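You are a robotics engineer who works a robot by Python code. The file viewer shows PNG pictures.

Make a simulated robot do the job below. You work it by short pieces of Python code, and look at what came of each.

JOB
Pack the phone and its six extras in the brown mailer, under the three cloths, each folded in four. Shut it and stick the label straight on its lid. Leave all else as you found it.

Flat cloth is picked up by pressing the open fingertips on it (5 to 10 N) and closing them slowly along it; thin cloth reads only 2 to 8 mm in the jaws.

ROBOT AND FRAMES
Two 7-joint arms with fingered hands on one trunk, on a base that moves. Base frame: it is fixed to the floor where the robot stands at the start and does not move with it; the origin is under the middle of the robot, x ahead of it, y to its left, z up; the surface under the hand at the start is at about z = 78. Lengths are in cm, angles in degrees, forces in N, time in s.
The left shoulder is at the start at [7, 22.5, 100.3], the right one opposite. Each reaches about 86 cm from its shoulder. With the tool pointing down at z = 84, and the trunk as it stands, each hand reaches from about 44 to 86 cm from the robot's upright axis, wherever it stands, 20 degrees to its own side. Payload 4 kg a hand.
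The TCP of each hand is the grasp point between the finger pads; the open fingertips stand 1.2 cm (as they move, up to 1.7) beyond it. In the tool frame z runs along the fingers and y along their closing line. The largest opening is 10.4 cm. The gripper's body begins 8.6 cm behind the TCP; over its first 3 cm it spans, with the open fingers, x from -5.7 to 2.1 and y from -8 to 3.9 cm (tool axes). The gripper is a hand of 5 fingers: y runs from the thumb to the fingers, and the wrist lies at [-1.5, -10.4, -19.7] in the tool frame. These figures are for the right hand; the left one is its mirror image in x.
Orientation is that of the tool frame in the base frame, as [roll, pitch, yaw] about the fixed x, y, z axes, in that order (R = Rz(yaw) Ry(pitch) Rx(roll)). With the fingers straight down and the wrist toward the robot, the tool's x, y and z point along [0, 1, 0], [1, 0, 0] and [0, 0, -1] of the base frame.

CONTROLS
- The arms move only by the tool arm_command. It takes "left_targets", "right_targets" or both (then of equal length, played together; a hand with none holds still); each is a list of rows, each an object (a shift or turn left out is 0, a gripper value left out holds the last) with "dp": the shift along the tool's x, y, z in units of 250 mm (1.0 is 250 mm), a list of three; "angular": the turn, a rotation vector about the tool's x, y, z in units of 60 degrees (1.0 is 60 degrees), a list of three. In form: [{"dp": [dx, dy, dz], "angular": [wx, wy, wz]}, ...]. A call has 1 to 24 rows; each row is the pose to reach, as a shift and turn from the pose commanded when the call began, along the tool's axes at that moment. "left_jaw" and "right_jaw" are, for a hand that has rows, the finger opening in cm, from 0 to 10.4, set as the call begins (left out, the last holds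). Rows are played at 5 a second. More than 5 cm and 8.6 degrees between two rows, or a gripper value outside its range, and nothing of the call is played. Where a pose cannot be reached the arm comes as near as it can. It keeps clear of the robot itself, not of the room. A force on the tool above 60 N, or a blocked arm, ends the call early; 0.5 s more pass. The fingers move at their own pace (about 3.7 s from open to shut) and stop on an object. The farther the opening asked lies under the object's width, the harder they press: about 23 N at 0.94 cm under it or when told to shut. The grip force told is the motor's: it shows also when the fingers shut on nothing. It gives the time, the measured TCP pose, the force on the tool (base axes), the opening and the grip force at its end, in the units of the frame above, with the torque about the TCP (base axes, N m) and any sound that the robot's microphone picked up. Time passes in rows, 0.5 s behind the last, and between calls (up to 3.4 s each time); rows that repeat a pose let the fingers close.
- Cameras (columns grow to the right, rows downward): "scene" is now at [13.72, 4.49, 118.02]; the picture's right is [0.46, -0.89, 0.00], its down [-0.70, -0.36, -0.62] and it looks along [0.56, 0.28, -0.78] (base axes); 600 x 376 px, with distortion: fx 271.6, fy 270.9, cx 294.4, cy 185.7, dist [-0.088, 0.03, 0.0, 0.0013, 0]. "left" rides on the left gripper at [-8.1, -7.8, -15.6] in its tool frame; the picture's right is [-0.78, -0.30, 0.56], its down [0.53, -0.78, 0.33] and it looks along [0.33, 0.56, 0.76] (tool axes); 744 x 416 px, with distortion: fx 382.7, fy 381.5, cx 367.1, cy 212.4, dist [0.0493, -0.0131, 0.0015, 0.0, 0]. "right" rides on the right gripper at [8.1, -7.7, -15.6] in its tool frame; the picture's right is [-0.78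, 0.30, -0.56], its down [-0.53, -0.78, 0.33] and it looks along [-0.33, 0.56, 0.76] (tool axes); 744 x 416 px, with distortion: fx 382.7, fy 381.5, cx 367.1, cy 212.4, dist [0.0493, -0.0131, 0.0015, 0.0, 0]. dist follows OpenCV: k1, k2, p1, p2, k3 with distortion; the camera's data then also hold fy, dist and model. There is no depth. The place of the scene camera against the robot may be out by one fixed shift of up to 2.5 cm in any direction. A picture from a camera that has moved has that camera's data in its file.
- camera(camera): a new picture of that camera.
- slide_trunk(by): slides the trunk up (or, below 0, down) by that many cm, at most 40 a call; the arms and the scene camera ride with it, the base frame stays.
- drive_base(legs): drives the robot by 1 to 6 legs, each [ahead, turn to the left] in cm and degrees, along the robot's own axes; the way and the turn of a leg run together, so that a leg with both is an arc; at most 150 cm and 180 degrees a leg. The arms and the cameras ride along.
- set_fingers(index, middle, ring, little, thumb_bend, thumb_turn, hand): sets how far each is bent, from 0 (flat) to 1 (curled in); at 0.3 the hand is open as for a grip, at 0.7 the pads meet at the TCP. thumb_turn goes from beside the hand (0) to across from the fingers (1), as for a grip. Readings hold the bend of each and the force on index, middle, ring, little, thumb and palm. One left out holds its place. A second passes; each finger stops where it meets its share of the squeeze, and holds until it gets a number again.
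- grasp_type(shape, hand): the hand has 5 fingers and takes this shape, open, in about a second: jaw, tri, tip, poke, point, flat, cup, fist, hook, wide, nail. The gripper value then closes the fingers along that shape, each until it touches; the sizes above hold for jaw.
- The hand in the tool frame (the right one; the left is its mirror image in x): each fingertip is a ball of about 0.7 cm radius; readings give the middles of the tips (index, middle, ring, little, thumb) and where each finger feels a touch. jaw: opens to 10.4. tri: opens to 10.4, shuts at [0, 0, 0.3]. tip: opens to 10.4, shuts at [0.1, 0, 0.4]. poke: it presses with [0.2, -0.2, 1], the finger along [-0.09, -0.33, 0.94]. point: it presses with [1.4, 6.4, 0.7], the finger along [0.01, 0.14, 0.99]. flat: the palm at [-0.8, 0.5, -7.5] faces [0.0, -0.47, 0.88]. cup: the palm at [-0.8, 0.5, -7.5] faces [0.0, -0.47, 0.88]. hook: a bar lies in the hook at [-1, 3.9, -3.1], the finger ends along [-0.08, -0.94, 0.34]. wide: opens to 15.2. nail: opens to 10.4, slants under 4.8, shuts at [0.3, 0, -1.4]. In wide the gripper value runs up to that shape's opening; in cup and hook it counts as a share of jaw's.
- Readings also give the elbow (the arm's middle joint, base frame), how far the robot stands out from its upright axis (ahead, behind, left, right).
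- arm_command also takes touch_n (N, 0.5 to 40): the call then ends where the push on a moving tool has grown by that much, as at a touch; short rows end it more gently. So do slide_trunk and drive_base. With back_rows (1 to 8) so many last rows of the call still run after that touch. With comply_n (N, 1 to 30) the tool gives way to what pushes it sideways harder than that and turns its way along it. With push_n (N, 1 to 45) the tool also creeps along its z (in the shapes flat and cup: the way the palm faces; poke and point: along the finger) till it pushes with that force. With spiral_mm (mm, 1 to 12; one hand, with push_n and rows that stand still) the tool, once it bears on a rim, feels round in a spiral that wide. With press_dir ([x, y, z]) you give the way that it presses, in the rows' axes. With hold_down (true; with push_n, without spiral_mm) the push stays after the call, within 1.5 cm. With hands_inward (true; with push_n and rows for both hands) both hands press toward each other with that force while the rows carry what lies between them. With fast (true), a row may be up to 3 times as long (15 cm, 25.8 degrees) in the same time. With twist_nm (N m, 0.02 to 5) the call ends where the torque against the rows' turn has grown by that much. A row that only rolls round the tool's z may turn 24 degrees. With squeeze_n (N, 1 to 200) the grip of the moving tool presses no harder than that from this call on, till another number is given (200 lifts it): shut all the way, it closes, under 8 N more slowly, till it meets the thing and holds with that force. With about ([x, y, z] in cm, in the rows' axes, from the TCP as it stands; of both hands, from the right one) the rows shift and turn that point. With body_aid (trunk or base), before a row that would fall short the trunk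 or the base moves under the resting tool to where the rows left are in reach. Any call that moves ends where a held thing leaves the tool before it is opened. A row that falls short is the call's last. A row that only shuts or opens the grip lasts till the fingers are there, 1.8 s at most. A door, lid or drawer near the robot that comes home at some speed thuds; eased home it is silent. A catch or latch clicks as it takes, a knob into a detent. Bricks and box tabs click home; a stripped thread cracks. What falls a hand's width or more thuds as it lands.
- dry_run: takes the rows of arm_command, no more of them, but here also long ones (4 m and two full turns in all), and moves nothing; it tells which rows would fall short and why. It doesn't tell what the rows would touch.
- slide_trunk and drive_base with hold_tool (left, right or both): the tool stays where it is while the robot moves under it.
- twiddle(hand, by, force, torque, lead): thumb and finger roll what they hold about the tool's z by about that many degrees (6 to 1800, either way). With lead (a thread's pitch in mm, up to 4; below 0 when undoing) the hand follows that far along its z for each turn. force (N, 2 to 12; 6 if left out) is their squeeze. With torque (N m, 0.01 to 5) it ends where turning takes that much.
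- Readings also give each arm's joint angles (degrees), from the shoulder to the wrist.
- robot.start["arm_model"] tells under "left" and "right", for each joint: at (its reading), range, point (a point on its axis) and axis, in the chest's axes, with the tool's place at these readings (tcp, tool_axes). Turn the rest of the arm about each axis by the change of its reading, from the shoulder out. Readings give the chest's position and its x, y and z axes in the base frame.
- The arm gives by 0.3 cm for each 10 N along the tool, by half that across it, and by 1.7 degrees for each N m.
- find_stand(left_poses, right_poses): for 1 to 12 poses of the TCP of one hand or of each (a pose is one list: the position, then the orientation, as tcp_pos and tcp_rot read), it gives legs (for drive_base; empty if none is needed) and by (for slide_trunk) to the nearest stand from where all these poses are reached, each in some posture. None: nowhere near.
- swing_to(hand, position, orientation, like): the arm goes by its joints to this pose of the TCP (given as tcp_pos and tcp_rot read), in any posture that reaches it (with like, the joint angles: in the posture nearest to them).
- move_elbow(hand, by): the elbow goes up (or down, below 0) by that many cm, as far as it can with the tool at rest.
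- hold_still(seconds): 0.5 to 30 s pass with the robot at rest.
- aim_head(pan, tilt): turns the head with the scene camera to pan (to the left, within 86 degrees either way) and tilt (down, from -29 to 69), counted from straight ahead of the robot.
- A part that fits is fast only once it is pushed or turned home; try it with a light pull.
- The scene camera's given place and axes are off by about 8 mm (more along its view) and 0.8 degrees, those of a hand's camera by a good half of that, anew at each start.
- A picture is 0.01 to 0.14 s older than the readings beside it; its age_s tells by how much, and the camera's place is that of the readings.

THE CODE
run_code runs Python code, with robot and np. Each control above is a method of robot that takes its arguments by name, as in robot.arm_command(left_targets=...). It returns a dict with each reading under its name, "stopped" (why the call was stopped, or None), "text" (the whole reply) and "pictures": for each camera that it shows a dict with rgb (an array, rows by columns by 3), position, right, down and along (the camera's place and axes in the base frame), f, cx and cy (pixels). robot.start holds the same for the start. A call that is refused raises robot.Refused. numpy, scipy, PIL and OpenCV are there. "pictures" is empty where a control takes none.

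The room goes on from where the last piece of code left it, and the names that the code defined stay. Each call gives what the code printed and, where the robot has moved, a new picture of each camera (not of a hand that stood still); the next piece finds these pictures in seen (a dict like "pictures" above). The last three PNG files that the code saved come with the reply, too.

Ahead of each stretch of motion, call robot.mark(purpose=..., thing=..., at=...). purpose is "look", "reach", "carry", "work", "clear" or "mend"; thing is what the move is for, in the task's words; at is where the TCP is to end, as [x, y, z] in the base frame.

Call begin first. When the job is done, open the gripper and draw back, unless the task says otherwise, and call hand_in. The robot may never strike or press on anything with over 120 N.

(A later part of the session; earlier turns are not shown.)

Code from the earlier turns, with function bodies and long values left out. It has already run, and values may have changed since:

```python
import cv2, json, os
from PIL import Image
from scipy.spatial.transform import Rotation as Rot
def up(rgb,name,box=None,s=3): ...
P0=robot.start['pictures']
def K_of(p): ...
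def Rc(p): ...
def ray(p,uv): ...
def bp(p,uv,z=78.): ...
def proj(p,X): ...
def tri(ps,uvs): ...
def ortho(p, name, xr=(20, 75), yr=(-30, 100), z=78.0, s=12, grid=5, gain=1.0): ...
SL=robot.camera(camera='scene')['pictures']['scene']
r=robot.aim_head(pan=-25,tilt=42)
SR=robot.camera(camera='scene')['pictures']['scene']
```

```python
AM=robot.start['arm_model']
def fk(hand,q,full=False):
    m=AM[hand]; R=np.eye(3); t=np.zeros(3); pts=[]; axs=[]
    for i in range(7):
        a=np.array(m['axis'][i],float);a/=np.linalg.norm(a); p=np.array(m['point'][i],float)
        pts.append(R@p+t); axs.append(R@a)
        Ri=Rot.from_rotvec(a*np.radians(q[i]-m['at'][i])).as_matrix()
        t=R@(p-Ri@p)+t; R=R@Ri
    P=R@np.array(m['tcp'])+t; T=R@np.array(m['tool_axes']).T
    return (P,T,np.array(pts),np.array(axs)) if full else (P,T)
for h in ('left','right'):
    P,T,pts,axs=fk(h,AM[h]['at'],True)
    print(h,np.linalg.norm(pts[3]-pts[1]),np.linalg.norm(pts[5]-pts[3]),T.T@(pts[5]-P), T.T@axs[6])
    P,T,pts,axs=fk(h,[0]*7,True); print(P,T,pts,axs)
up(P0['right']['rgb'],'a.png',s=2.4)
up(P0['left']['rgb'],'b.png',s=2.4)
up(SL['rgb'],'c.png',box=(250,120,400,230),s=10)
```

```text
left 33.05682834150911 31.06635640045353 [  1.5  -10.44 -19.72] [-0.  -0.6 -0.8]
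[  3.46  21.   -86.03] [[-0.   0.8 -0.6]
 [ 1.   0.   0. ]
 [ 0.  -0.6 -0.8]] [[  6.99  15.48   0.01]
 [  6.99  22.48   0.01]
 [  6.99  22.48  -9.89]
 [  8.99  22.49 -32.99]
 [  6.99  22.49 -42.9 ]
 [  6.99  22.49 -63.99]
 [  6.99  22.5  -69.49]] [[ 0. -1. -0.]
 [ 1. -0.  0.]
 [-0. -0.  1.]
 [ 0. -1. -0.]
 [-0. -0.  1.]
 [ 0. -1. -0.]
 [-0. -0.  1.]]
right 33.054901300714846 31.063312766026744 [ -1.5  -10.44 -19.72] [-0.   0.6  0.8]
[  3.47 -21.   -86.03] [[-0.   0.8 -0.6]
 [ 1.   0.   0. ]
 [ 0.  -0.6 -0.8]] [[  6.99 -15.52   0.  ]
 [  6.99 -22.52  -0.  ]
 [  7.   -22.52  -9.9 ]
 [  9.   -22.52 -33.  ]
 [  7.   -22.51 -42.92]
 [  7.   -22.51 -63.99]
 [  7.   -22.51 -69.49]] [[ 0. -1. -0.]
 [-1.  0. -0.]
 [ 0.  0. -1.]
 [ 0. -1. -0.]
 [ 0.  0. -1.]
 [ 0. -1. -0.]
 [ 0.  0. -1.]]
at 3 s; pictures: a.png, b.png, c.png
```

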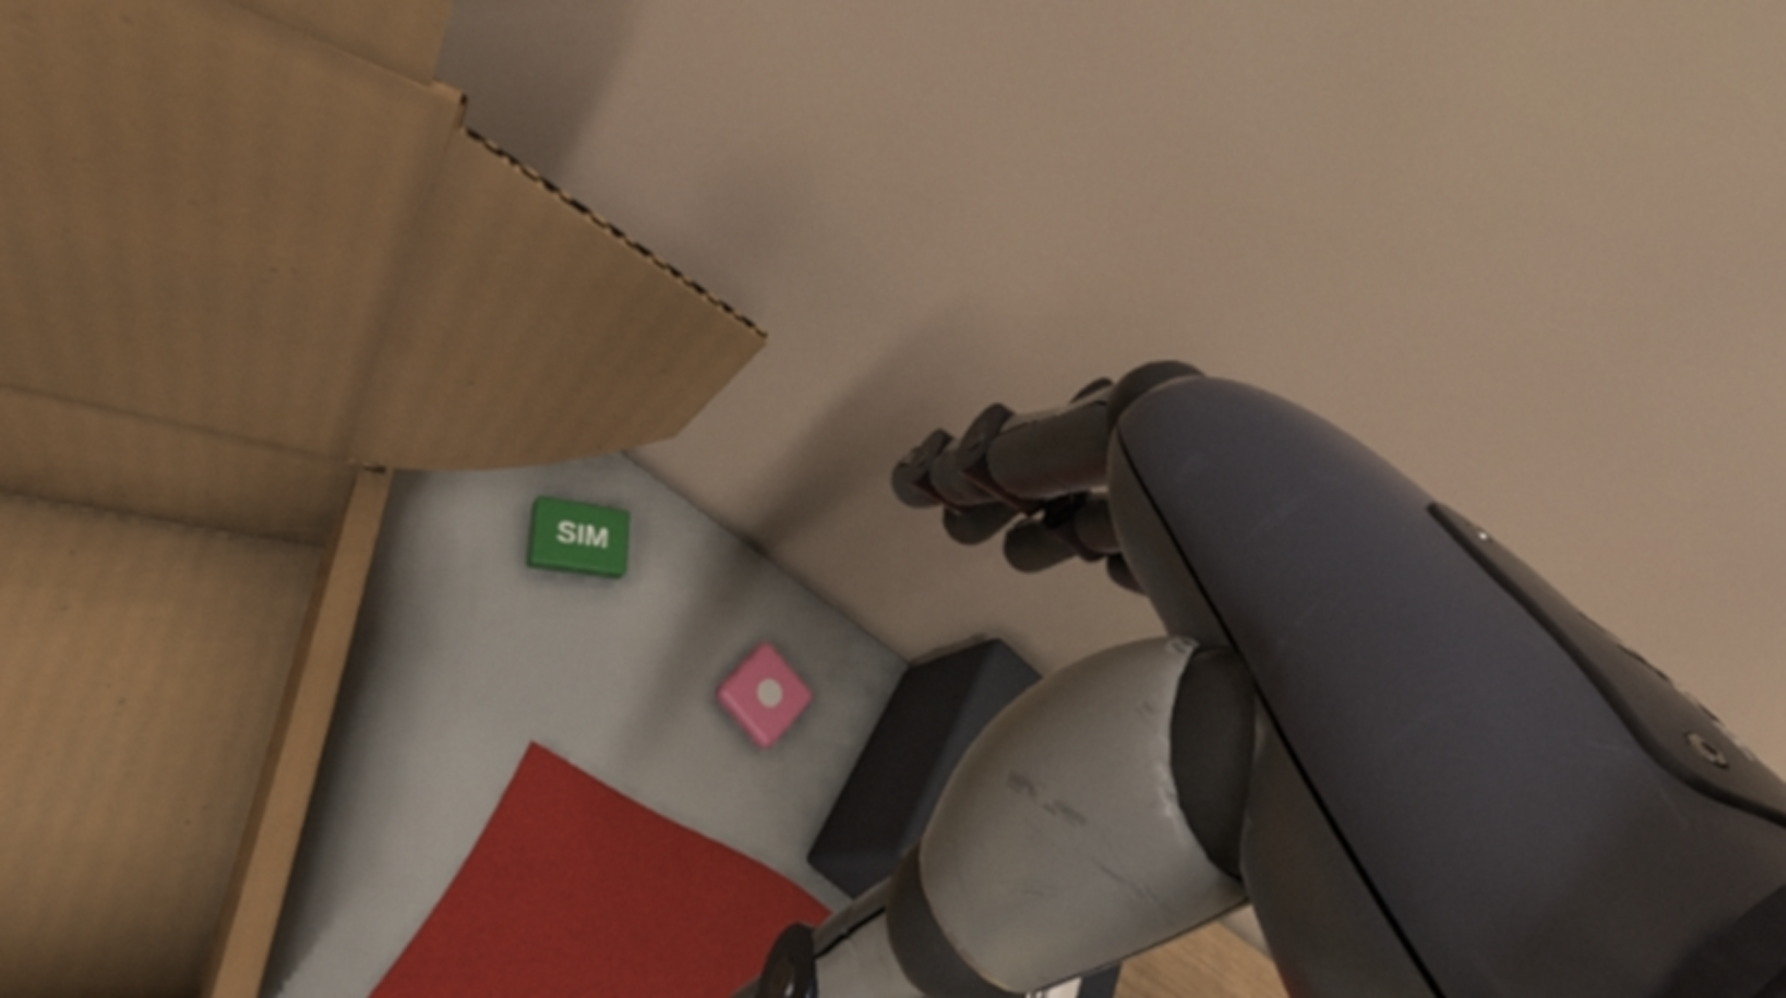

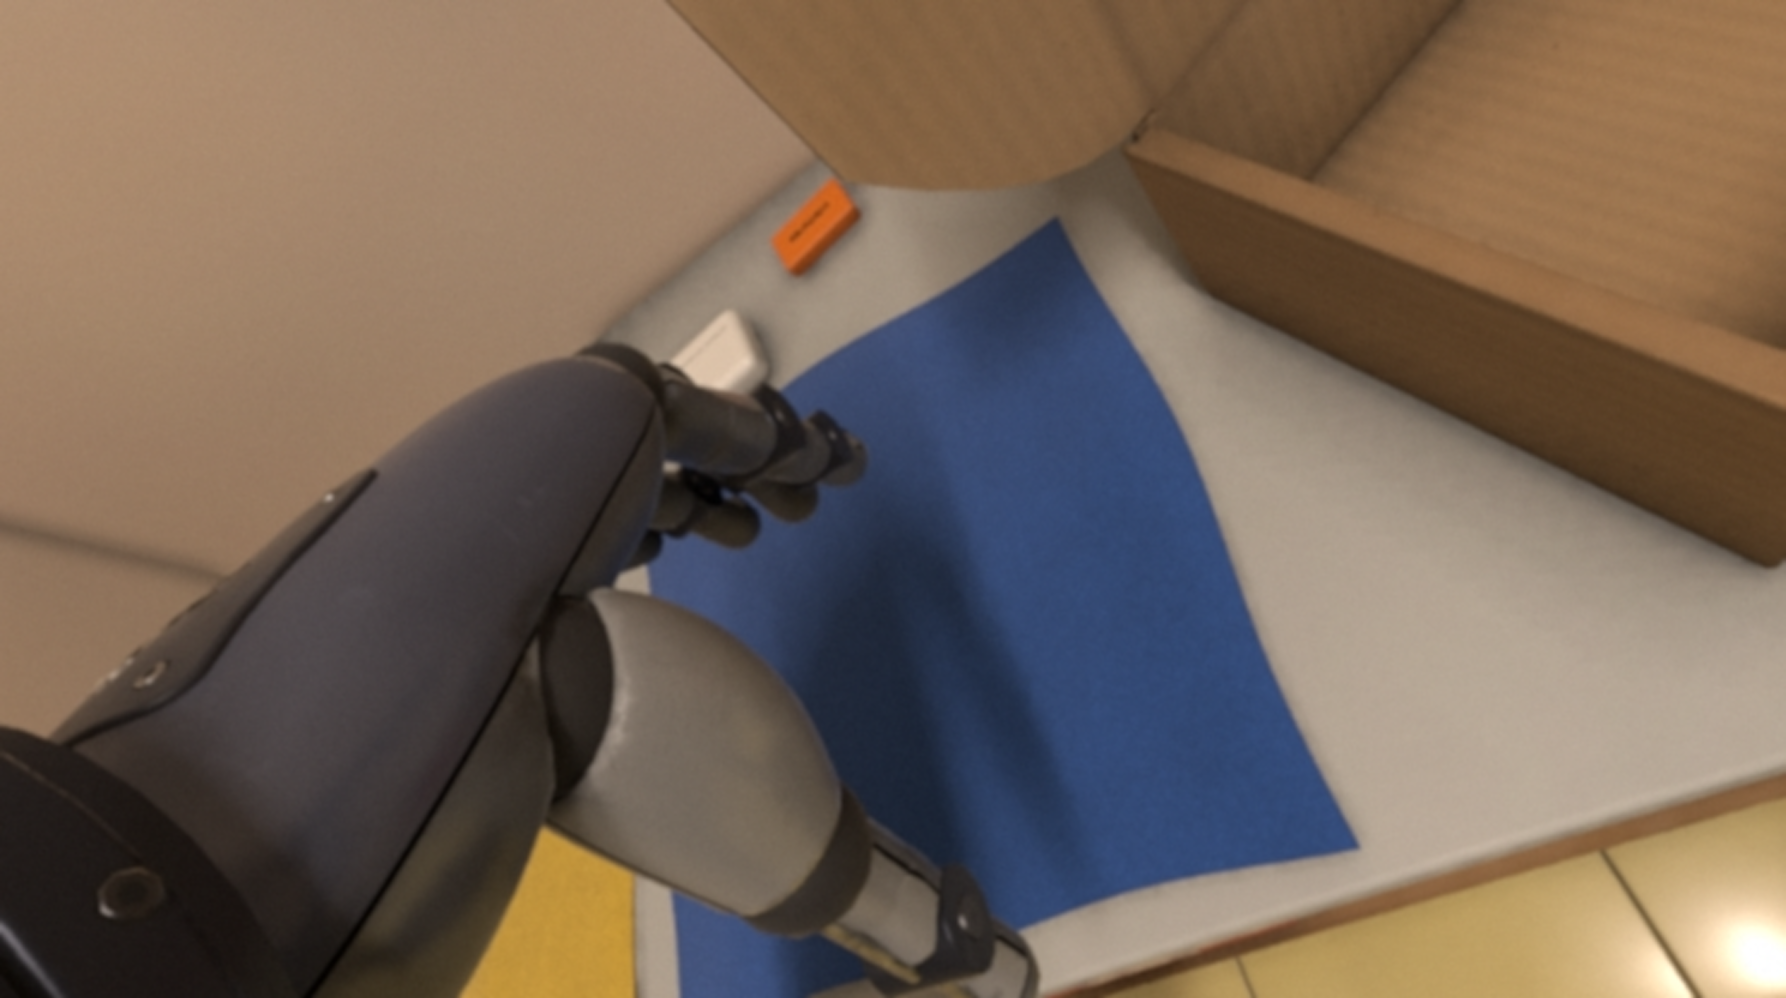

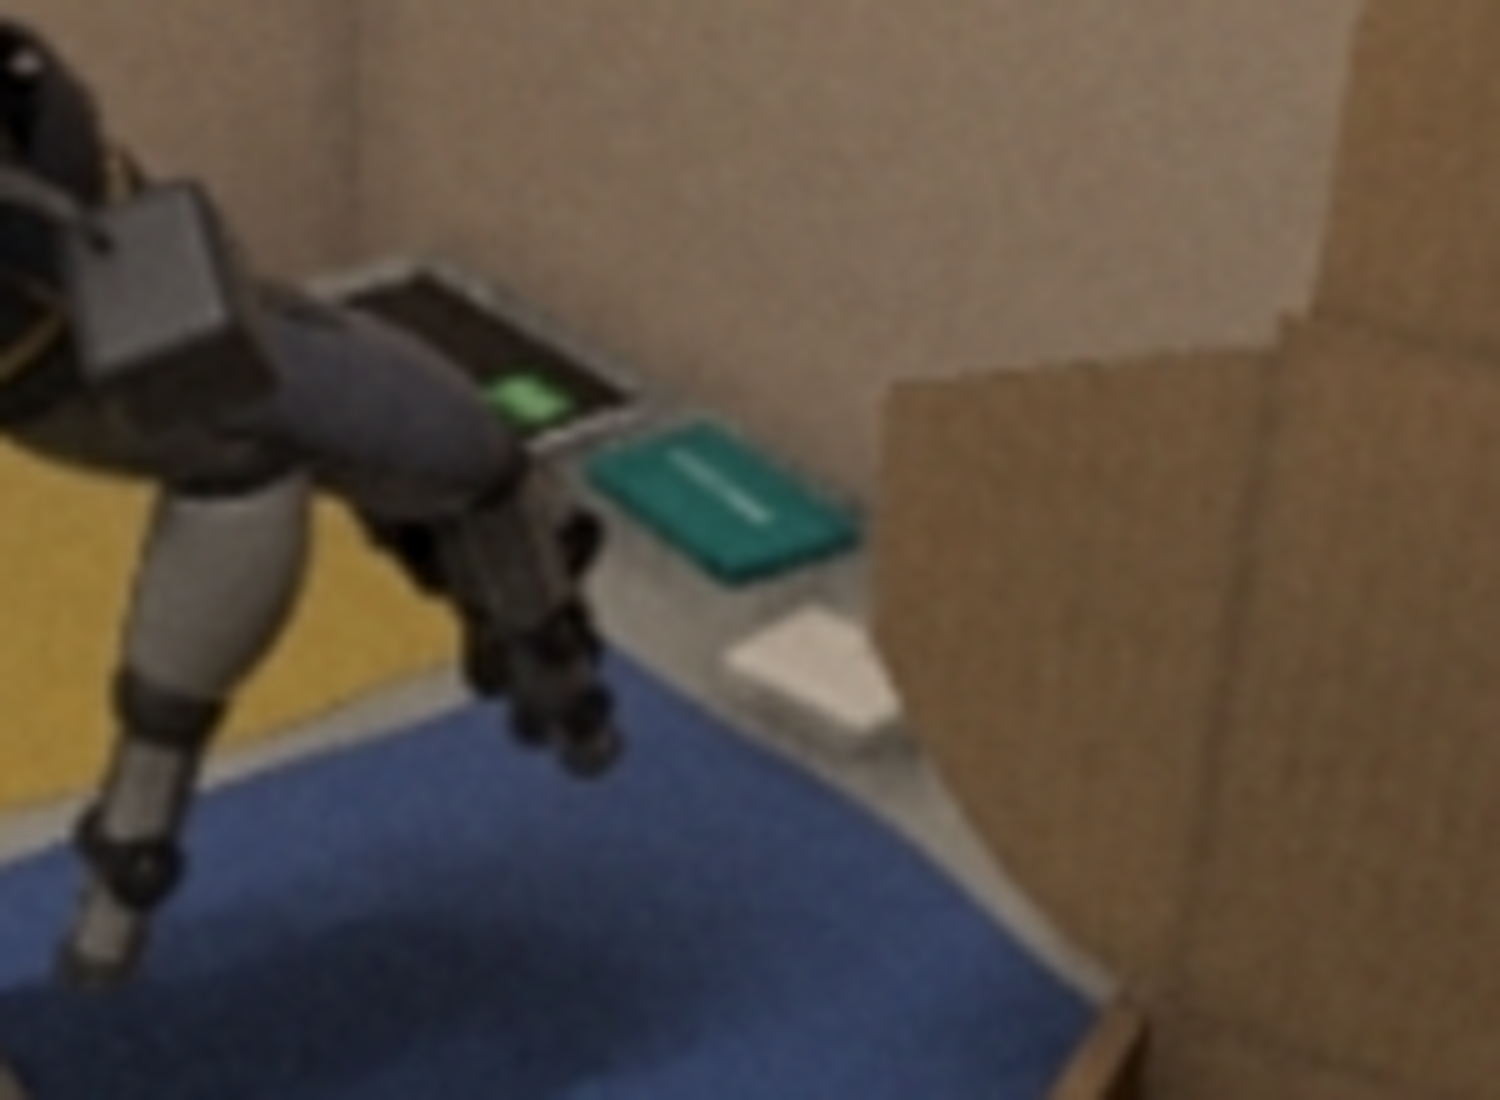

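```python
from scipy.optimize import least_squares
VIEWS={'S0':('scene',P0['scene']),'SL':('scene',SL),'SR':('scene',SR),'R0':('right',P0['right']),'L0':('left',P0['left'])}
OBS=[]; KNOWN={}; ONTABLE=set()
def addobs(view,s,d,off=(0,0),sig=0.7):
    for k,(U,V) in d.items(): OBS.append((view,k,np.array([(U+.5)/s-.5+off[0],(V+.5)/s-.5+off[1]]),sig))
addobs('S0',3,dict(FLt=(667,497),FRt=(1115,529),FLb=(692,587),FRb=(1088,616),BLt=(727,324),BRt=(1099,342),lidL=(706,83),lidR=(1130,94),wL=(593,141),wR=(1251,162),
  rFL=(1187,506),rFR=(1576,665),rNR=(1527,1081),rNL=(1024,808),bNR=(541,550),bNL=(331,426),bFL=(560,271),yNR=(310,416),yNL=(163,329),sim=(1181,415),pink=(1321,478),
  thR0=(1327,300),thL0=(392,396),labNL=(1460,539),labNR=(1606,601),labFL=(1500,425),labFR=(1632,476),dNLb=(1383,561),dNRb=(1571,648),dFLt=(1474,394),dFRt=(1669,468)))
addobs('SL',3,dict(FLt=(985,818),FRt=(1495,1035),FLb=(980,903),FRb=(1430,1116),BLt=(1083,660),BRt=(1489,787),lidL=(1135,453),lidR=(1585,552),wL=(1016,477),wR=(1740,655),rFL=(1583,1018),bNR=(846,813),bNL=(708,634),yNR=(697,622),yNL=(620,515),sim=(1583,893),thL0=(779,645)))
addobs('SR',3,dict(FRt=(466,772),FRb=(517,852),BRt=(352,612),lidR=(187,398),wR=(362,396),rFL=(546,688),rFR=(886,598),rNR=(1041,903),rNL=(574,1076),sim=(492,612),pink=(637,587),thR0=(470,487),labNL=(740,573),labNR=(857,552),labFL=(719,469),labFR=(820,453),dNLb=(720,618),dNRb=(876,590),dFLt=(690,459),dFRt=(838,435)))
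addobs('R0',2.4,dict(lidR=(466,95),wR=(768,336),BRt=(393,470),rFL=(532,741),sim=(582,535),pink=(769,692),dNLb=(807,860),dFLt=(998,638)))
addobs('L0',2.4,dict(BLt=(1125,150),FLb=(1775,568),bNR=(1361,848),bFR=(1058,216)))
addobs('R0',2.4,dict(ixR0=(918,480)),sig=2); addobs('L0',2.4,dict(ixL0=(842,460)),sig=2)
def Rof(rpy): return Rot.from_euler('xyz',rpy,degrees=True).as_matrix()
def tips(r,h): return np.array(r[h+'_tcp_pos'])+np.array(r[h+'_fingertips'])@Rof(r[h+'_tcp_rot']).T
KNOWN['thR0']=tips(robot.start,'right')[4];KNOWN['thL0']=tips(robot.start,'left')[4]
KNOWN['ixR0']=tips(robot.start,'right')[0];KNOWN['ixL0']=tips(robot.start,'left')[0]
ONTABLE|={'rFL','rFR','rNR','rNL','bNR','bNL','bFL','bFR','yNR','yNL','FLb','FRb','dNLb','dNRb'}
CAL={'scene':np.zeros(6),'left':np.zeros(6),'right':np.zeros(6),'shift':np.zeros(3)}
def corr(cam,p,cal=None):
    cal=cal or CAL
    q=dict(p); R=Rc(p); c=cal[cam]
    pos=np.array(p['position'],float)+R.T@c[:3]+(cal['shift'] if cam=='scene' else 0)
    R2=Rot.from_rotvec(np.radians(c[3:])).as_matrix()@R
    q['position']=pos;q['right'],q['down'],q['along']=R2
    return q
ZT=78.; ZTsig=0.5
def bundle(verbose=True):
    global PTS,CAL,ZTfit
    names=sorted({o[1] for o in OBS}-set(KNOWN))
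    X0=[]
    for n in names:
        oo=[o for o in OBS if o[1]==n]
        if len(oo)>=2 and n not in ONTABLE: X0.append(tri([corr(*VIEWS[o[0]]) for o in oo],[o[2] for o in oo])[0])
        else: X0.append(bp(corr(*VIEWS[oo[0][0]]),oo[0][2],ZT))
    def unpack(x):
        cal={'scene':x[:6],'left':x[6:12],'right':x[12:18],'shift':x[18:21]}
        pts=dict(KNOWN);pts.update({n:x[22+3*i:25+3*i] for i,n in enumerate(names)})
        return cal,x[21],pts
    def res(x):
        cal,zt,pts=unpack(x); V={k:corr(c,p,cal) for k,(c,p) in VIEWS.items()}
        r=[(proj(V[v],pts[n])[0]-uv)/sg for v,n,uv,sg in OBS]
        r+= [cal['scene']/np.array([.45,.45,.7,.5,.5,.5]),cal['left']/np.array([.28,.28,.4,.3,.3,.3]),cal['right']/np.array([.28,.28,.4,.3,.3,.3]),cal['shift']/1.0,[(zt-ZT)/ZTsig]]
        r.append([(pts[n][2]-zt-0.1)/0.1 for n in names if n in ONTABLE])
        return np.concatenate(r)
    x0=np.r_[CAL['scene'],CAL['left'],CAL['right'],CAL['shift'],ZT,np.array(X0).ravel()]
    s=least_squares(res,x0,loss='soft_l1',f_scale=2)
    CAL,ZTfit,PTS=unpack(s.x)
    if verbose:
        print(CAL,ZTfit)
        rr=res(s.x)[:2*len(OBS)].reshape(-1,2)
        print('rms',np.sqrt((rr**2).mean()),[(o[0],o[1],e) for o,e in zip(OBS,rr) if np.linalg.norm(e)>2])
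bundle()
for k,v in PTS.items(): print(k,v)
```

```text
{'scene': array([ 0.28,  0.24, -1.46,  0.19,  0.25, -1.01]), 'left': array([-0.04, -0.09, -0.29, -0.02, -0.02,  0.14]), 'right': array([ 0.2 , -0.39,  0.26, -0.27, -0.07, -0.01]), 'shift': array([-0.35, -0.51,  0.56])} 78.31307806290336
rms 0.4074751792778381 []
thR0 [ 46.92  -0.15 100.03]
thL0 [31.25 44.49 90.44]
ixR0 [58.68  0.34 99.87]
ixL0 [42.98 43.88 90.24]
BLt [49.37 34.19 86.37]
BRt [57.8  10.67 86.85]
FLb [34.17 28.34 78.4 ]
FLt [34.94 28.99 85.44]
FRb [42.87  5.12 78.43]
FRt [42.84  5.1  86.54]
bFL [59.   61.07 78.41]
bFR [56.67 36.75 78.41]
bNL [34.38 63.56 78.41]
bNR [32.15 39.31 78.39]
dFLt [ 65.74 -12.9   85.48]
dFRt [ 63.56 -24.19  85.57]
dNLb [ 55.32 -11.06  78.46]
dNRb [ 53.34 -22.52  78.42]
labFL [ 62.79 -14.39  85.85]
labFR [ 61.57 -21.91  85.73]
labNL [ 51.05 -12.23  86.13]
labNR [ 50.32 -19.87  85.63]
lidL [ 50.75  33.6  101.92]
lidR [ 57.72  11.87 102.35]
pink [60.79 -6.21 79.03]
rFL [54.62  1.73 78.37]
rFR [ 52.17 -22.78  78.42]
rNL [29.72  4.34 78.41]
rNR [ 27.44 -20.2   78.42]
sim [62.58  4.26 79.32]
wL [47.53 40.1  98.88]
wR [60.18  5.01 99.13]
yNL [36.79 90.25 78.42]
yNR [34.43 66.08 78.42]
at 3 s; pictures: none, as the robot has not moved
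```

```python
def seg(a,b,r0,r1,n):
    a=np.array(a,float);b=np.array(b,float)
    return [np.r_[a+(b-a)*t,r0+(r1-r0)*t] for t in np.linspace(0,1,n)]
def hand_spheres(hand,opening=10.4,ft=None):
    S=[]
    W=np.array([-1.5,-10.44,-19.72]);ax=np.array([0,.6,.8])
    S+=[np.r_[W,3.9]]+seg(W+ax*4,W+ax*8,3.6,3.3,3)
    for x in (0.6,-1.7,-4.0):
        S+=seg([x*0.8-0.2,-3.3,-11.2],[x,2.2,-8.2],2.0,1.5,4)
    f=opening/10.4
    if ft is None:
        o=np.array([[0.6,5.9,.3],[-1.1,5.9,.4],[-2.8,6,0],[-4.3,5.7,-1.9],[0,-6,.2]]);c=np.array([[.6,.7,.4],[-1.1,.7,.4],[-2.7,.8,0],[-4.2,1,-1.2],[0,-.8,.3]])
        ft=c+(o-c)*f; ft[:,2]+=0.5*4*f*(1-f)
    else:
        ft=np.array(ft,float)
        if hand=='left': ft=ft*[-1,1,1]
    for i,x in enumerate((1.2,-0.9,-2.9,-4.8)):
        k=np.array([x,2.5,-7.8]); t=ft[i]; d=t-k; L=np.linalg.norm(d); n=np.array([0,d[2],-d[1]])/L
        Lf=(9.4,9.6,9.2,7.6)[i]; bul=np.sqrt(max(Lf*Lf-L*L,0.2))/2*0.85
        m=k+d*.5+n*bul
        S+=seg(k,m,1.05,.9,4)+seg(m,t,.9,.7,5)[1:]
    k=np.array([0.6,-2.8,-9.5]);t=ft[4];d=t-k;L=np.linalg.norm(d);n=-np.array([0,d[2],-d[1]])/L
    m=k+d*.5+n*np.sqrt(max(10.6**2-L*L,.2))/2*0.7
    S+=seg(k,m,1.9,1.2,4)+seg(m,t,1.1,.7,5)[1:]
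    C=np.array([8.1,-7.7,-15.6]);al=np.array([-.33,.56,.76])
    S+=[np.r_[C-al*1.2,2.5]]+seg(C-al*2.5,W+ax*4,.9,.9,5)
    S=np.array(S)
    if hand=='left': S[:,0]*=-1
    return S
def draw_spheres(im,p,S,s,col=(0,255,0)):
    uv=proj(p,S[:,:3]); d=(S[:,:3]-p['position'])@np.array(p['along'])
    for (u,v),dd,r in zip(uv,d,S[:,3]):
        if u>-1000 and dd>2: cv2.circle(im,(int((u+.5)*s),int((v+.5)*s)),int(r*p['f']/dd*s),col,1)
def place(S,pos,R): return np.c_[S[:,:3]@R.T+pos,S[:,3]]
for nm,v,hs in (('a.png','S0',('left','right')),('b.png','SL',('left',)),('c.png','SR',('right',))):
    p=corr(*VIEWS[v]); im=cv2.resize(np.clip(p['rgb']*1.5,0,255).astype(np.uint8),None,fx=3,fy=3,interpolation=cv2.INTER_CUBIC)
    for h in hs: draw_spheres(im,p,place(hand_spheres(h),robot.start[h+'_tcp_pos'],Rof(robot.start[h+'_tcp_rot'])),3)
    im={'S0':im[:500],'SL':cv2.resize(im[230:700,520:1020],None,fx=2,fy=2),'SR':cv2.resize(im[:560,:700],None,fx=1.6,fy=1.6)}[v]
    Image.fromarray(im).save(nm)
```

```text
at 3 s; pictures: a.png, b.png, c.png
```

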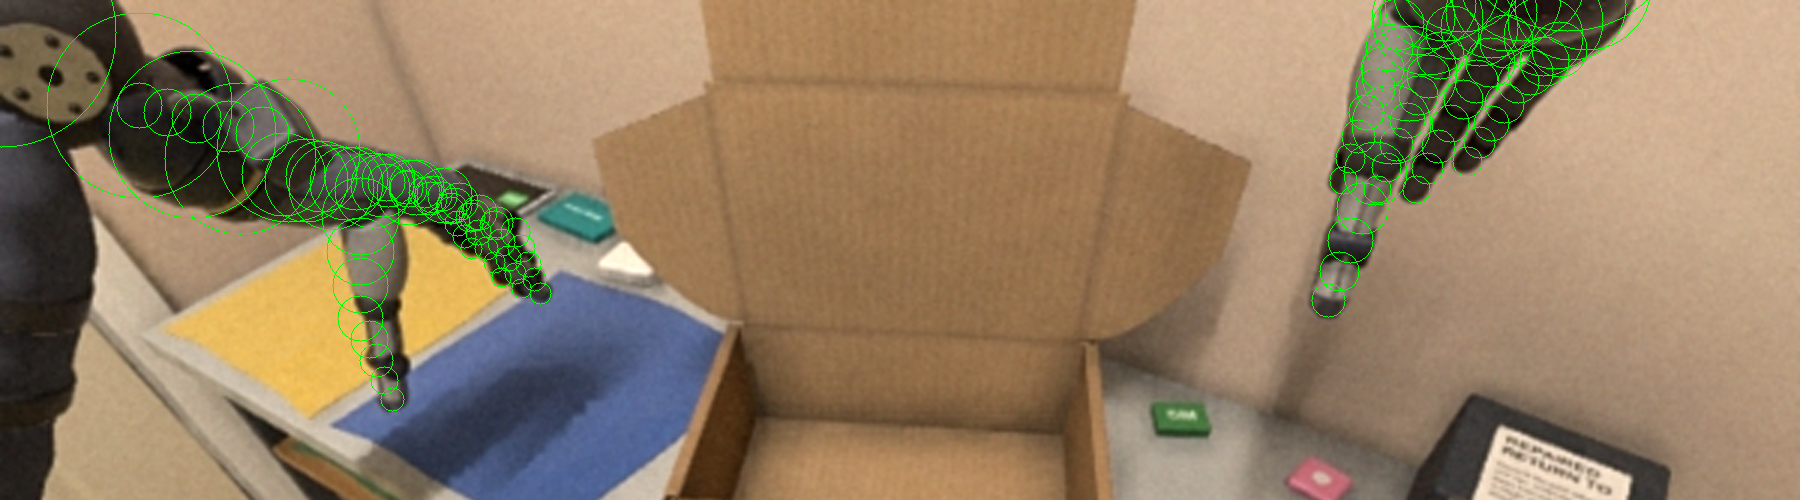

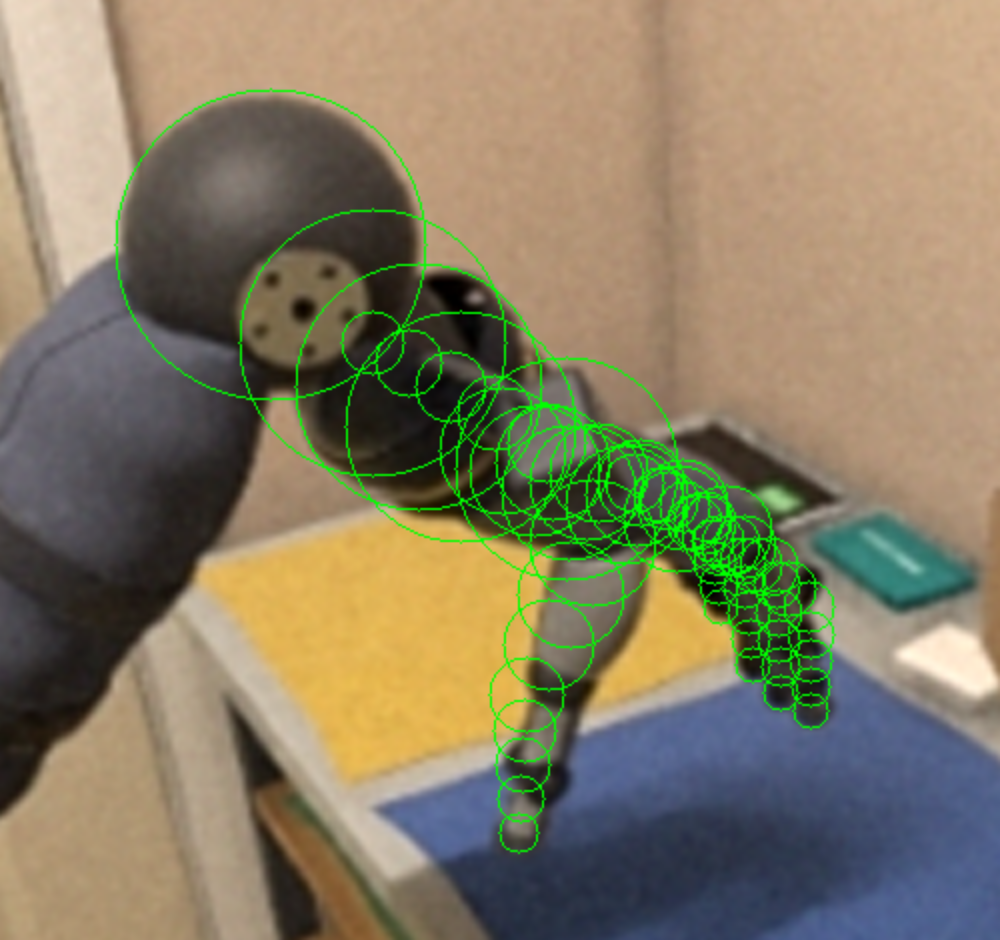

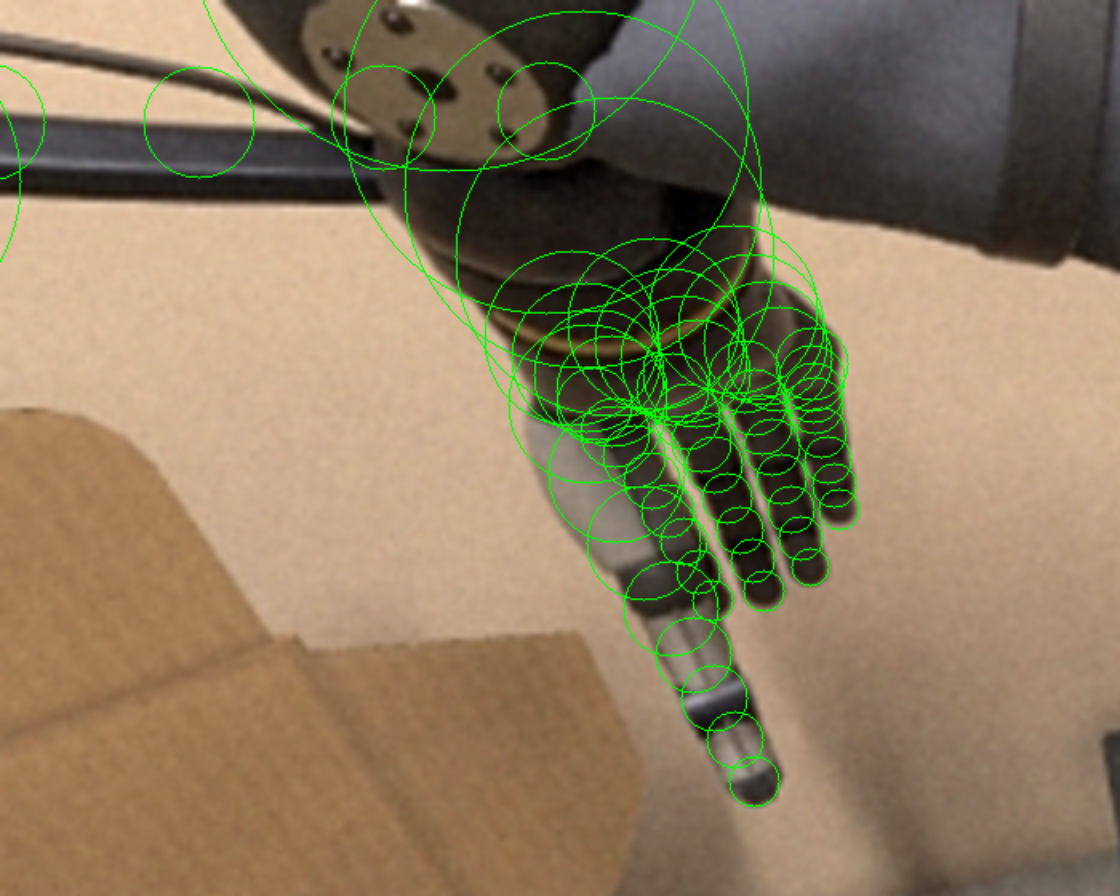

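```python
def hand_spheres(hand,opening=10.4,ft=None):
    S=[]
    W=np.array([-1.5,-10.44,-19.72]);ax=np.array([0,.6,.8])
    S+=[np.r_[W,3.9]]+seg(W+ax*4,W+ax*8,3.4,3.2,3)
    for x in (0.6,-1.7,-4.0):
        S+=seg([x*0.8-0.2,-3.3,-11.2],[x,2.2,-8.2],1.9,1.6,4)
    f=opening/10.4
    if ft is None:
        o=np.array([[0.6,5.9,.3],[-1.1,5.9,.4],[-2.8,6,0],[-4.3,5.7,-1.9],[0,-6,.2]]);c=np.array([[.6,.7,.4],[-1.1,.7,.4],[-2.7,.8,0],[-4.2,1,-1.2],[0,-.8,.3]])
        ft=c+(o-c)*f; ft[:,2]+=0.4*4*f*(1-f)
    else:
        ft=np.array(ft,float)
        if hand=='left': ft=ft*[-1,1,1]
    for i,x in enumerate((1.2,-0.9,-2.9,-4.8)):
        k=np.array([x,2.5,-7.8]); t=ft[i]; d=t-k; L=np.linalg.norm(d); n=np.array([0,d[2],-d[1]])/L
        Lf=(9.4,9.6,9.2,7.6)[i]; bul=np.sqrt(max(Lf*Lf-L*L,0.2))/2*0.8
        m=k+d*.5+n*bul
        S+=seg(k,m,1.05,.9,4)+seg(m,t,.9,.7,5)[1:]
    k=np.array([0.8,-2.0,-9.3]);t=ft[4];d=t-k;L=np.linalg.norm(d);n=-np.array([0,d[2],-d[1]])/L
    m=k+d*.5+n*np.sqrt(max(10.4**2-L*L,.2))/2*0.7
    S+=seg(k,m,1.7,1.2,4)+seg(m,t,1.1,.7,5)[1:]
    C=np.array([8.1,-7.7,-15.6]);al=np.array([-.33,.56,.76])
    S+=[np.r_[C-al*1.0,2.0]]+seg(C-al*2.0,W+ax*5,.7,.7,5)
    S=np.array(S)
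    if hand=='left': S[:,0]*=-1
    return S
def Rz(a): return Rot.from_euler('z',a,degrees=True).as_matrix()
def Ry(a): return Rot.from_euler('y',a,degrees=True).as_matrix()
def Rx(a): return Rot.from_euler('x',a,degrees=True).as_matrix()
RD=np.array([[0,1,0],[1,0,0],[0,0,-1.]]).T
def ori(yaw=0,fwd=0,side=0):
    # yaw: heading of tool y; fwd: fingers swing toward tool +y; side: fingers swing to the left (about closing line)
    return Rz(yaw)@Rx(side)@Ry(-fwd)@RD
BOX=dict(c=np.array([46.05,19.58,0.]),yaw=20.3,D=16.1,W=24.9,top=86.6)
def b2w(p): return np.array(p,float)@Rz(BOX['yaw']).T+BOX['c']
def w2b(p): return (np.array(p,float)-BOX['c'])@Rz(BOX['yaw'])
def obb(c,h,R): return (np.array(c,float),np.array(h,float),R)
def make_env():
    E={};R=Rz(BOX['yaw']);D=BOX['D']/2;W=BOX['W']/2;zt=BOX['top'];zm=(zt+78.2)/2;hh=(zt-78.2)/2
    E['front']=obb(b2w([-D+.15,0,zm]),[.15,W,hh],R);E['back']=obb(b2w([D-.15,0,zm]),[.15,W,hh],R)
    E['sideL']=obb(b2w([0,W-.5,zm]),[D,.5,hh],R);E['sideR']=obb(b2w([0,-W+.5,zm]),[D,.5,hh],R)
    E['lid']=obb(b2w([D+.6,0,98.5]),[.6,11.4,12],R)
    for nm,sg in (('wingL',1),('wingR',-1)):
        E[nm]=obb(b2w([D+.3,sg*15.1,95.8]),[.5,3.7,4.8],R);E[nm+'2']=obb(b2w([D+.2,sg*13.5,89.5]),[.4,2.1,1.6],R)
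    Rt=Rz(-4.7)
    E['wall']=obb(np.array([66.7,0,100])+Rt@[10,0,0],[10,300,100],Rt)
    E['wallL']=obb(np.array([36.8,91.5,100])+Rt@[0,10,0],[300,10,100],Rt)
    E['handle']=obb([22,89,101],[9,5,4],Rt)
    E['disp']=obb([59.6,-17.7,82],[5.4,5.9,3.9],Rz(-10.5))
    return E
ENV=make_env()
def clear(S,skip=()):
    best=(1e9,None,None)
    for k,(c,h,R) in ENV.items():
        if k in skip: continue
        q=np.abs((S[:,:3]-c)@R)-h
        d=np.linalg.norm(np.maximum(q,0),axis=1)+np.minimum(q.max(1),0)-S[:,3]
        i=d.argmin()
        if d[i]<best[0]: best=(round(float(d[i]),2),k,int(i))
    return best
def px(U,V,s,off=(0,0)): return np.array([(U+.5)/s-.5+off[0],(V+.5)/s-.5+off[1]])
def rectinfo(P):
    P=np.array(P);c=P.mean(0);a=(P[1]-P[0]+P[2]-P[3])/2;b=(P[0]-P[3]+P[1]-P[2])/2
    return dict(c=c,la=round(np.linalg.norm(a),2),ya=round(np.degrees(np.arctan2(a[1],a[0])),1),lb=round(np.linalg.norm(b),2),yb=round(np.degrees(np.arctan2(b[1],b[0])),1))
p=corr(*VIEWS['R0'])
print(rectinfo(bp(p,[px(*a,2.4) for a in [(537,497),(630,508),(628,569),(533,559)]],79.2)))
print(rectinfo(bp(p,[px(*a,2.4) for a in [(768,641),(812,693),(769,740),(724,686)]],79.2)))
print(bp(p,[px(*a,2.4) for a in [(625,454),(905,660)]],78.3), bp(corr(*VIEWS['L0']),[px(*a,2.4) for a in [(810,160),(610,320)]],78.3))
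for k in ('lidL','lidR','wL','wR','BLt','BRt','FRt'): print(k,w2b(PTS[k]))
up(P0['right']['rgb'],'a.png',box=(200,190,360,330),s=8)
sim=np.array([62.5,4.2,79.3])
out=[]
for yaw in range(-10,131,10):
    row=[]
    for side in (0,10,20,30,40):
        S=place(hand_spheres('right',4.5),sim,ori(yaw,0,side)); row.append(clear(S)[:2])
    print(yaw,row)
```

```text
{'c': array([62.74,  4.24, 79.2 ]), 'la': np.float64(3.87), 'ya': np.float64(-63.1), 'lb': np.float64(2.74), 'yb': np.float64(25.9)}
{'c': array([60.82, -6.1 , 79.2 ]), 'la': np.float64(3.12), 'ya': np.float64(-110.7), 'lb': np.float64(3.07), 'yb': np.float64(-20.4)}
[[ 67.55   4.41  78.3 ]
 [ 66.22 -12.68  78.3 ]] [[70.6  45.24 78.3 ]
 [71.7  60.11 78.3 ]]
lidL [  9.27  11.52 101.92]
lidR [  8.27 -11.28 102.35]
wL [ 8.51 18.73 98.88]
wR [  8.19 -18.57  99.13]
BLt [ 8.19 12.55 86.37]
BRt [  7.93 -12.43  86.85]
FRt [ -8.04 -12.47  86.54]
-10 [(-1.22, 'wingR'), (-0.63, 'wall'), (-0.57, 'wall'), (-0.53, 'wall'), (-0.49, 'wall')]
0 [(-1.02, 'wall'), (-1.07, 'wall'), (-1.11, 'wall'), (-1.14, 'wall'), (-1.16, 'wall')]
10 [(-1.55, 'wall'), (-1.73, 'wall'), (-1.87, 'wall'), (-1.97, 'wall'), (-2.02, 'wall')]
20 [(-2.04, 'wall'), (-2.35, 'wall'), (-2.58, 'wall'), (-2.75, 'wall'), (-2.83, 'wall')]
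30 [(-2.37, 'wall'), (-2.78, 'wall'), (-3.1, 'wall'), (-3.32, 'wall'), (-3.62, 'wall')]
40 [(-2.51, 'wall'), (-3.02, 'wall'), (-3.42, 'wall'), (-3.96, 'wall'), (-4.5, 'wall')]
50 [(-2.47, 'wall'), (-3.06, 'wall'), (-3.82, 'wall'), (-4.54, 'wall'), (-5.14, 'wall')]
60 [(-2.24, 'wall'), (-3.09, 'wall'), (-4.08, 'wall'), (-5.0, 'wall'), (-7.41, 'wall')]
70 [(-1.83, 'wall'), (-3.05, 'wall'), (-4.48, 'wall'), (-7.38, 'wall'), (-9.95, 'wall')]
80 [(-1.53, 'wall'), (-3.29, 'wall'), (-6.52, 'wall'), (-9.52, 'wall'), (-12.17, 'wall')]
90 [(-1.72, 'wall'), (-5.11, 'wall'), (-8.35, 'wall'), (-11.35, 'wall'), (-13.8, 'wall')]
100 [(-3.47, 'wall'), (-6.76, 'wall'), (-9.91, 'wall'), (-12.81, 'wall'), (-12.41, 'wall')]
110 [(-5.1, 'wall'), (-8.19, 'wall'), (-11.14, 'wall'), (-13.87, 'wall'), (-12.92, 'wall')]
120 [(-6.55, 'wall'), (-9.34, 'wall'), (-12.02, 'wall'), (-13.31, 'wall'), (-13.12, 'wall')]
130 [(-7.78, 'wall'), (-10.2, 'wall'), (-12.51, 'wall'), (-13.15, 'wall'), (-12.89, 'wall')]
at 3 s; pictures: a.png
```

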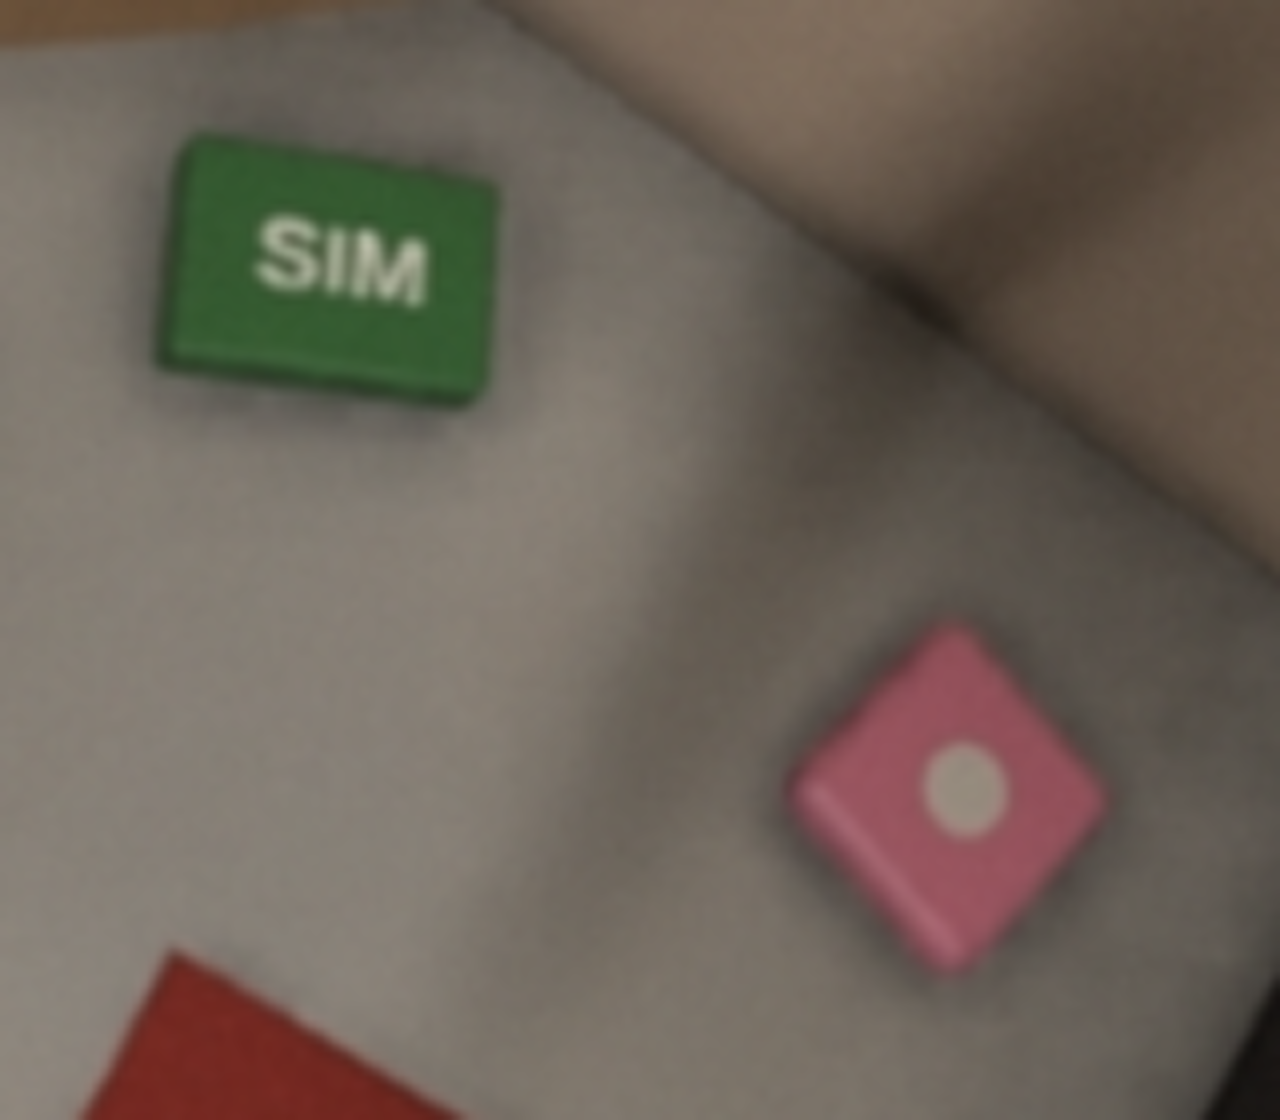

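```python
_make_env0=make_env
def make_env():
    E=_make_env0();Rt=Rz(-4.5)
    E['wall']=obb(np.array([67.15,0,100])+Rt@[10,0,0],[10,300,100],Rt)
    return E
ENV=make_env()
def ik(hand,pos,R,q0,chest=(0,0,100.27),head=0.,it=60,bias=None):
    Rb=Rz(head); p=Rb.T@(np.array(pos,float)-np.array(chest)); Rt=Rb.T@R
    q=np.array(q0,float); rg=np.array(AM[hand]['range']); lo=rg[:,0]+3;hi=rg[:,1]-3
    for k in range(it):
        P,T,pts,axs=fk(hand,q,True)
        e=np.r_[p-P,20*Rot.from_matrix(Rt@T.T).as_rotvec()]
        if np.linalg.norm(e)<0.02 and (bias is None or k>25): break
        J=np.r_[np.cross(axs,P-pts).T,20*axs.T]
        Ji=J.T@np.linalg.inv(J@J.T+0.5*np.eye(6))
        dq=Ji@e
        if bias is not None and k<=25: dq+=(np.eye(7)-Ji@J)@np.radians(np.array(bias)-q)*0.3
        dq=np.degrees(dq); dq*=min(1,15/np.abs(dq).max()); q=np.clip(q+dq,lo,hi)
    P,T,pts,axs=fk(hand,q,True)
    return q,round(float(np.linalg.norm(np.r_[p-P,20*Rot.from_matrix(Rt@T.T).as_rotvec()])),2),pts[3]@Rb.T+np.array(chest)
def swivel(hand,pos,R,q0,chest,head=0.):
    # all postures round the shoulder-wrist line
    out=[]
    for j2 in (0,15,30,45,60):
        b=np.array(q0,float);b[1]=j2
        q,e,el=ik(hand,pos,R,b,chest,head); out.append((q.round(),e,el.round()))
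    return out
for nm,c,ax,w in (('sim',[62.7,4.2,79.3],(26,116,-64),(2.75,3.9,3.9)),('pink',[60.8,-6.1,79.3],(-20,70),(3.1,3.1))):
  for yaw,ww in zip(ax,w):
    for fwd in (0,8):
        row=[]
        for side in (-50,-40,-30,-20,-10,0,10,20,30,40):
            S=place(hand_spheres('right',ww+1.2),c,ori(yaw,fwd,side)); row.append((side,)+clear(S))
        print(nm,yaw,fwd,row)
qR=robot.start['right_joint angles']
for R,c in ((ori(116,0,-35),[62.7,4.2,79.3]),(ori(-20),[60.8,-6.1,79.3]),(ori(70,0,-10),[60.8,-6.1,79.3]),(ori(20),b2w([0,-5,79.6]))):
    print([o for o in swivel('right',c,R,[60,20,-40,70,-60,60,-60],(0,0,118))])
```

```text
sim 26 0 [(-50, -2.22, 'sideR', 4), (-40, -2.05, 'wingR2', 9), (-30, -1.84, 'wingR2', 5), (-20, -0.99, 'wall', 43), (-10, -1.48, 'wall', 43), (0, -1.91, 'wall', 43), (10, -2.27, 'wall', 43), (20, -2.55, 'wall', 43), (30, -2.74, 'wall', 43), (40, -2.96, 'wall', 15)]
sim 26 8 [(-50, -1.95, 'sideR', 4), (-40, -1.11, 'wingR2', 10), (-30, -0.82, 'wingR2', 5), (-20, -0.52, 'wingR2', 6), (-10, -0.86, 'wall', 43), (0, -1.34, 'wall', 43), (10, -1.74, 'wall', 43), (20, -2.07, 'wall', 43), (30, -2.3, 'wall', 43), (40, -2.44, 'wall', 43)]
sim 116 0 [(-50, 0.81, 'wingR2', 42), (-40, 0.74, 'wingR2', 41), (-30, 0.47, 'wingR', 14), (-20, 0.16, 'wall', 0), (-10, -2.76, 'wall', 0), (0, -5.73, 'wall', 0), (10, -8.66, 'wall', 0), (20, -11.46, 'wall', 0), (30, -13.75, 'wall', 0), (40, -12.85, 'wall', 1)]
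sim 116 8 [(-50, -0.02, 'disp', 59), (-40, 0.29, 'disp', 56), (-30, 0.54, 'disp', 56), (-20, -1.66, 'wall', 0), (-10, -4.34, 'wall', 0), (0, -7.07, 'wall', 0), (10, -9.75, 'wall', 0), (20, -12.32, 'wall', 0), (30, -13.12, 'wall', 0), (40, -13.27, 'wall', 1)]
sim -64 0 [(-50, -8.51, 'wall', 56), (-40, -7.67, 'wall', 56), (-30, -6.38, 'wall', 56), (-20, -4.69, 'wall', 56), (-10, -2.64, 'wall', 56), (0, -3.6, 'lid', 0), (10, -1.3, 'wingR', 3), (20, -0.25, 'lid', 58), (30, -2.27, 'wingR', 56), (40, 0.43, 'wingR', 56)]
sim -64 8 [(-50, -6.53, 'wall', 56), (-40, -5.83, 'wall', 56), (-30, -4.7, 'wall', 56), (-20, -3.19, 'wall', 56), (-10, -2.52, 'lid', 0), (0, -3.4, 'wingR', 3), (10, -1.95, 'wingR2', 4), (20, -0.49, 'wingR2', 4), (30, -2.23, 'lid', 56), (40, -1.44, 'sideR', 3)]
pink -20 0 [(-50, -2.16, 'wingR', 0), (-40, -1.64, 'lid', 56), (-30, -2.01, 'wingR2', 56), (-20, -1.52, 'wingR', 56), (-10, 0.02, 'wingR', 56), (0, -0.41, 'disp', 41), (10, -1.5, 'disp', 41), (20, -2.4, 'disp', 41), (30, -3.3, 'disp', 40), (40, -4.46, 'disp', 15)]
pink -20 8 [(-50, -2.14, 'back', 56), (-40, -1.63, 'back', 56), (-30, -0.66, 'wingR2', 56), (-20, 0.45, 'wingR2', 56), (-10, 0.71, 'disp', 47), (0, -0.23, 'disp', 42), (10, -1.4, 'disp', 41), (20, -2.37, 'disp', 41), (30, -3.13, 'disp', 41), (40, -4.32, 'disp', 15)]
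pink 70 0 [(-50, 1.74, 'disp', 51), (-40, 1.65, 'disp', 51), (-30, 1.36, 'wall', 47), (-20, 0.89, 'wall', 47), (-10, 0.32, 'wall', 43), (0, -0.51, 'wall', 43), (10, -1.73, 'wall', 40), (20, -3.12, 'wall', 0), (30, -6.01, 'wall', 0), (40, -8.58, 'wall', 0)]
pink 70 8 [(-50, 1.1, 'disp', 51), (-40, 1.02, 'disp', 51), (-30, 0.94, 'disp', 51), (-20, 0.84, 'disp', 51), (-10, 0.59, 'wall', 43), (0, -0.33, 'wall', 43), (10, -1.48, 'wall', 40), (20, -2.58, 'wall', 40), (30, -4.51, 'wall', 0), (40, -6.86, 'wall', 0)]
[(array([ 62.,  16., -81.,  61., -75.,  41.,  76.]), 0.0, array([ 36., -30., 103.])), (array([ 62.,  16., -79.,  61., -76.,  42.,  76.]), 0.0, array([ 36., -30., 103.])), (array([ 60.,  16., -77.,  61., -79.,  43.,  77.]), 0.0, array([ 35., -30., 102.])), (array([ 59.,  15., -73.,  61., -82.,  45.,  77.]), 0.0, array([ 35., -29., 102.])), (array([ 57.,  15., -69.,  61., -86.,  47.,  78.]), 0.0, array([ 34., -29., 101.]))]
[(array([  70.,   18.,  -95.,   82., -146.,   78.,  -84.]), 0.0, array([ 37., -31., 107.])), (array([  70.,   18.,  -95.,   82., -146.,   77.,  -84.]), 0.01, array([ 37., -31., 107.])), (array([  70.,   18.,  -95.,   82., -146.,   78.,  -84.]), 0.0, array([ 37., -31., 107.])), (array([  69.,   18.,  -93.,   82., -147.,   78.,  -85.]), 0.0, array([ 37., -31., 106.])), (array([  67.,   18.,  -91.,   82., -149.,   79.,  -87.]), 0.01, array([ 36., -31., 105.]))]
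[(array([  76.,   28., -102.,   76.,  -91.,   32., -169.]), 13.64, array([ 36., -36., 111.])), (array([ 100.,   12., -144.,   78.,   15.,    8.,   82.]), 4.9, array([ 39., -28., 122.])), (array([  38.,   13.,  -33.,   77., -132.,   70.,  134.]), 0.0, array([ 28., -29.,  93.])), (array([  44.,   21.,  -47.,   77., -122.,   62.,  141.]), 0.0, array([ 30., -33.,  96.])), (array([  47.,   23.,  -54.,   77., -119.,   58.,  143.]), 0.0, array([ 31., -34.,  98.]))]
[(array([  66.,    0.,  -98.,   88., -150.,   72., -101.]), 0.0, array([ 37., -21., 104.])), (array([  66.,    0.,  -97.,   88., -151.,   72., -101.]), 0.0, array([ 37., -21., 104.])), (array([  65.,    0.,  -96.,   88., -151.,   73., -102.]), 0.02, array([ 37., -21., 104.])), (array([  63.,    1.,  -95.,   88., -152.,   74., -103.]), 0.02, array([ 36., -21., 103.])), (array([  62.,    1.,  -93.,   88., -154.,   74., -105.]), 0.0, array([ 36., -21., 102.]))]
at 3 s; pictures: none, as the robot has not moved
```

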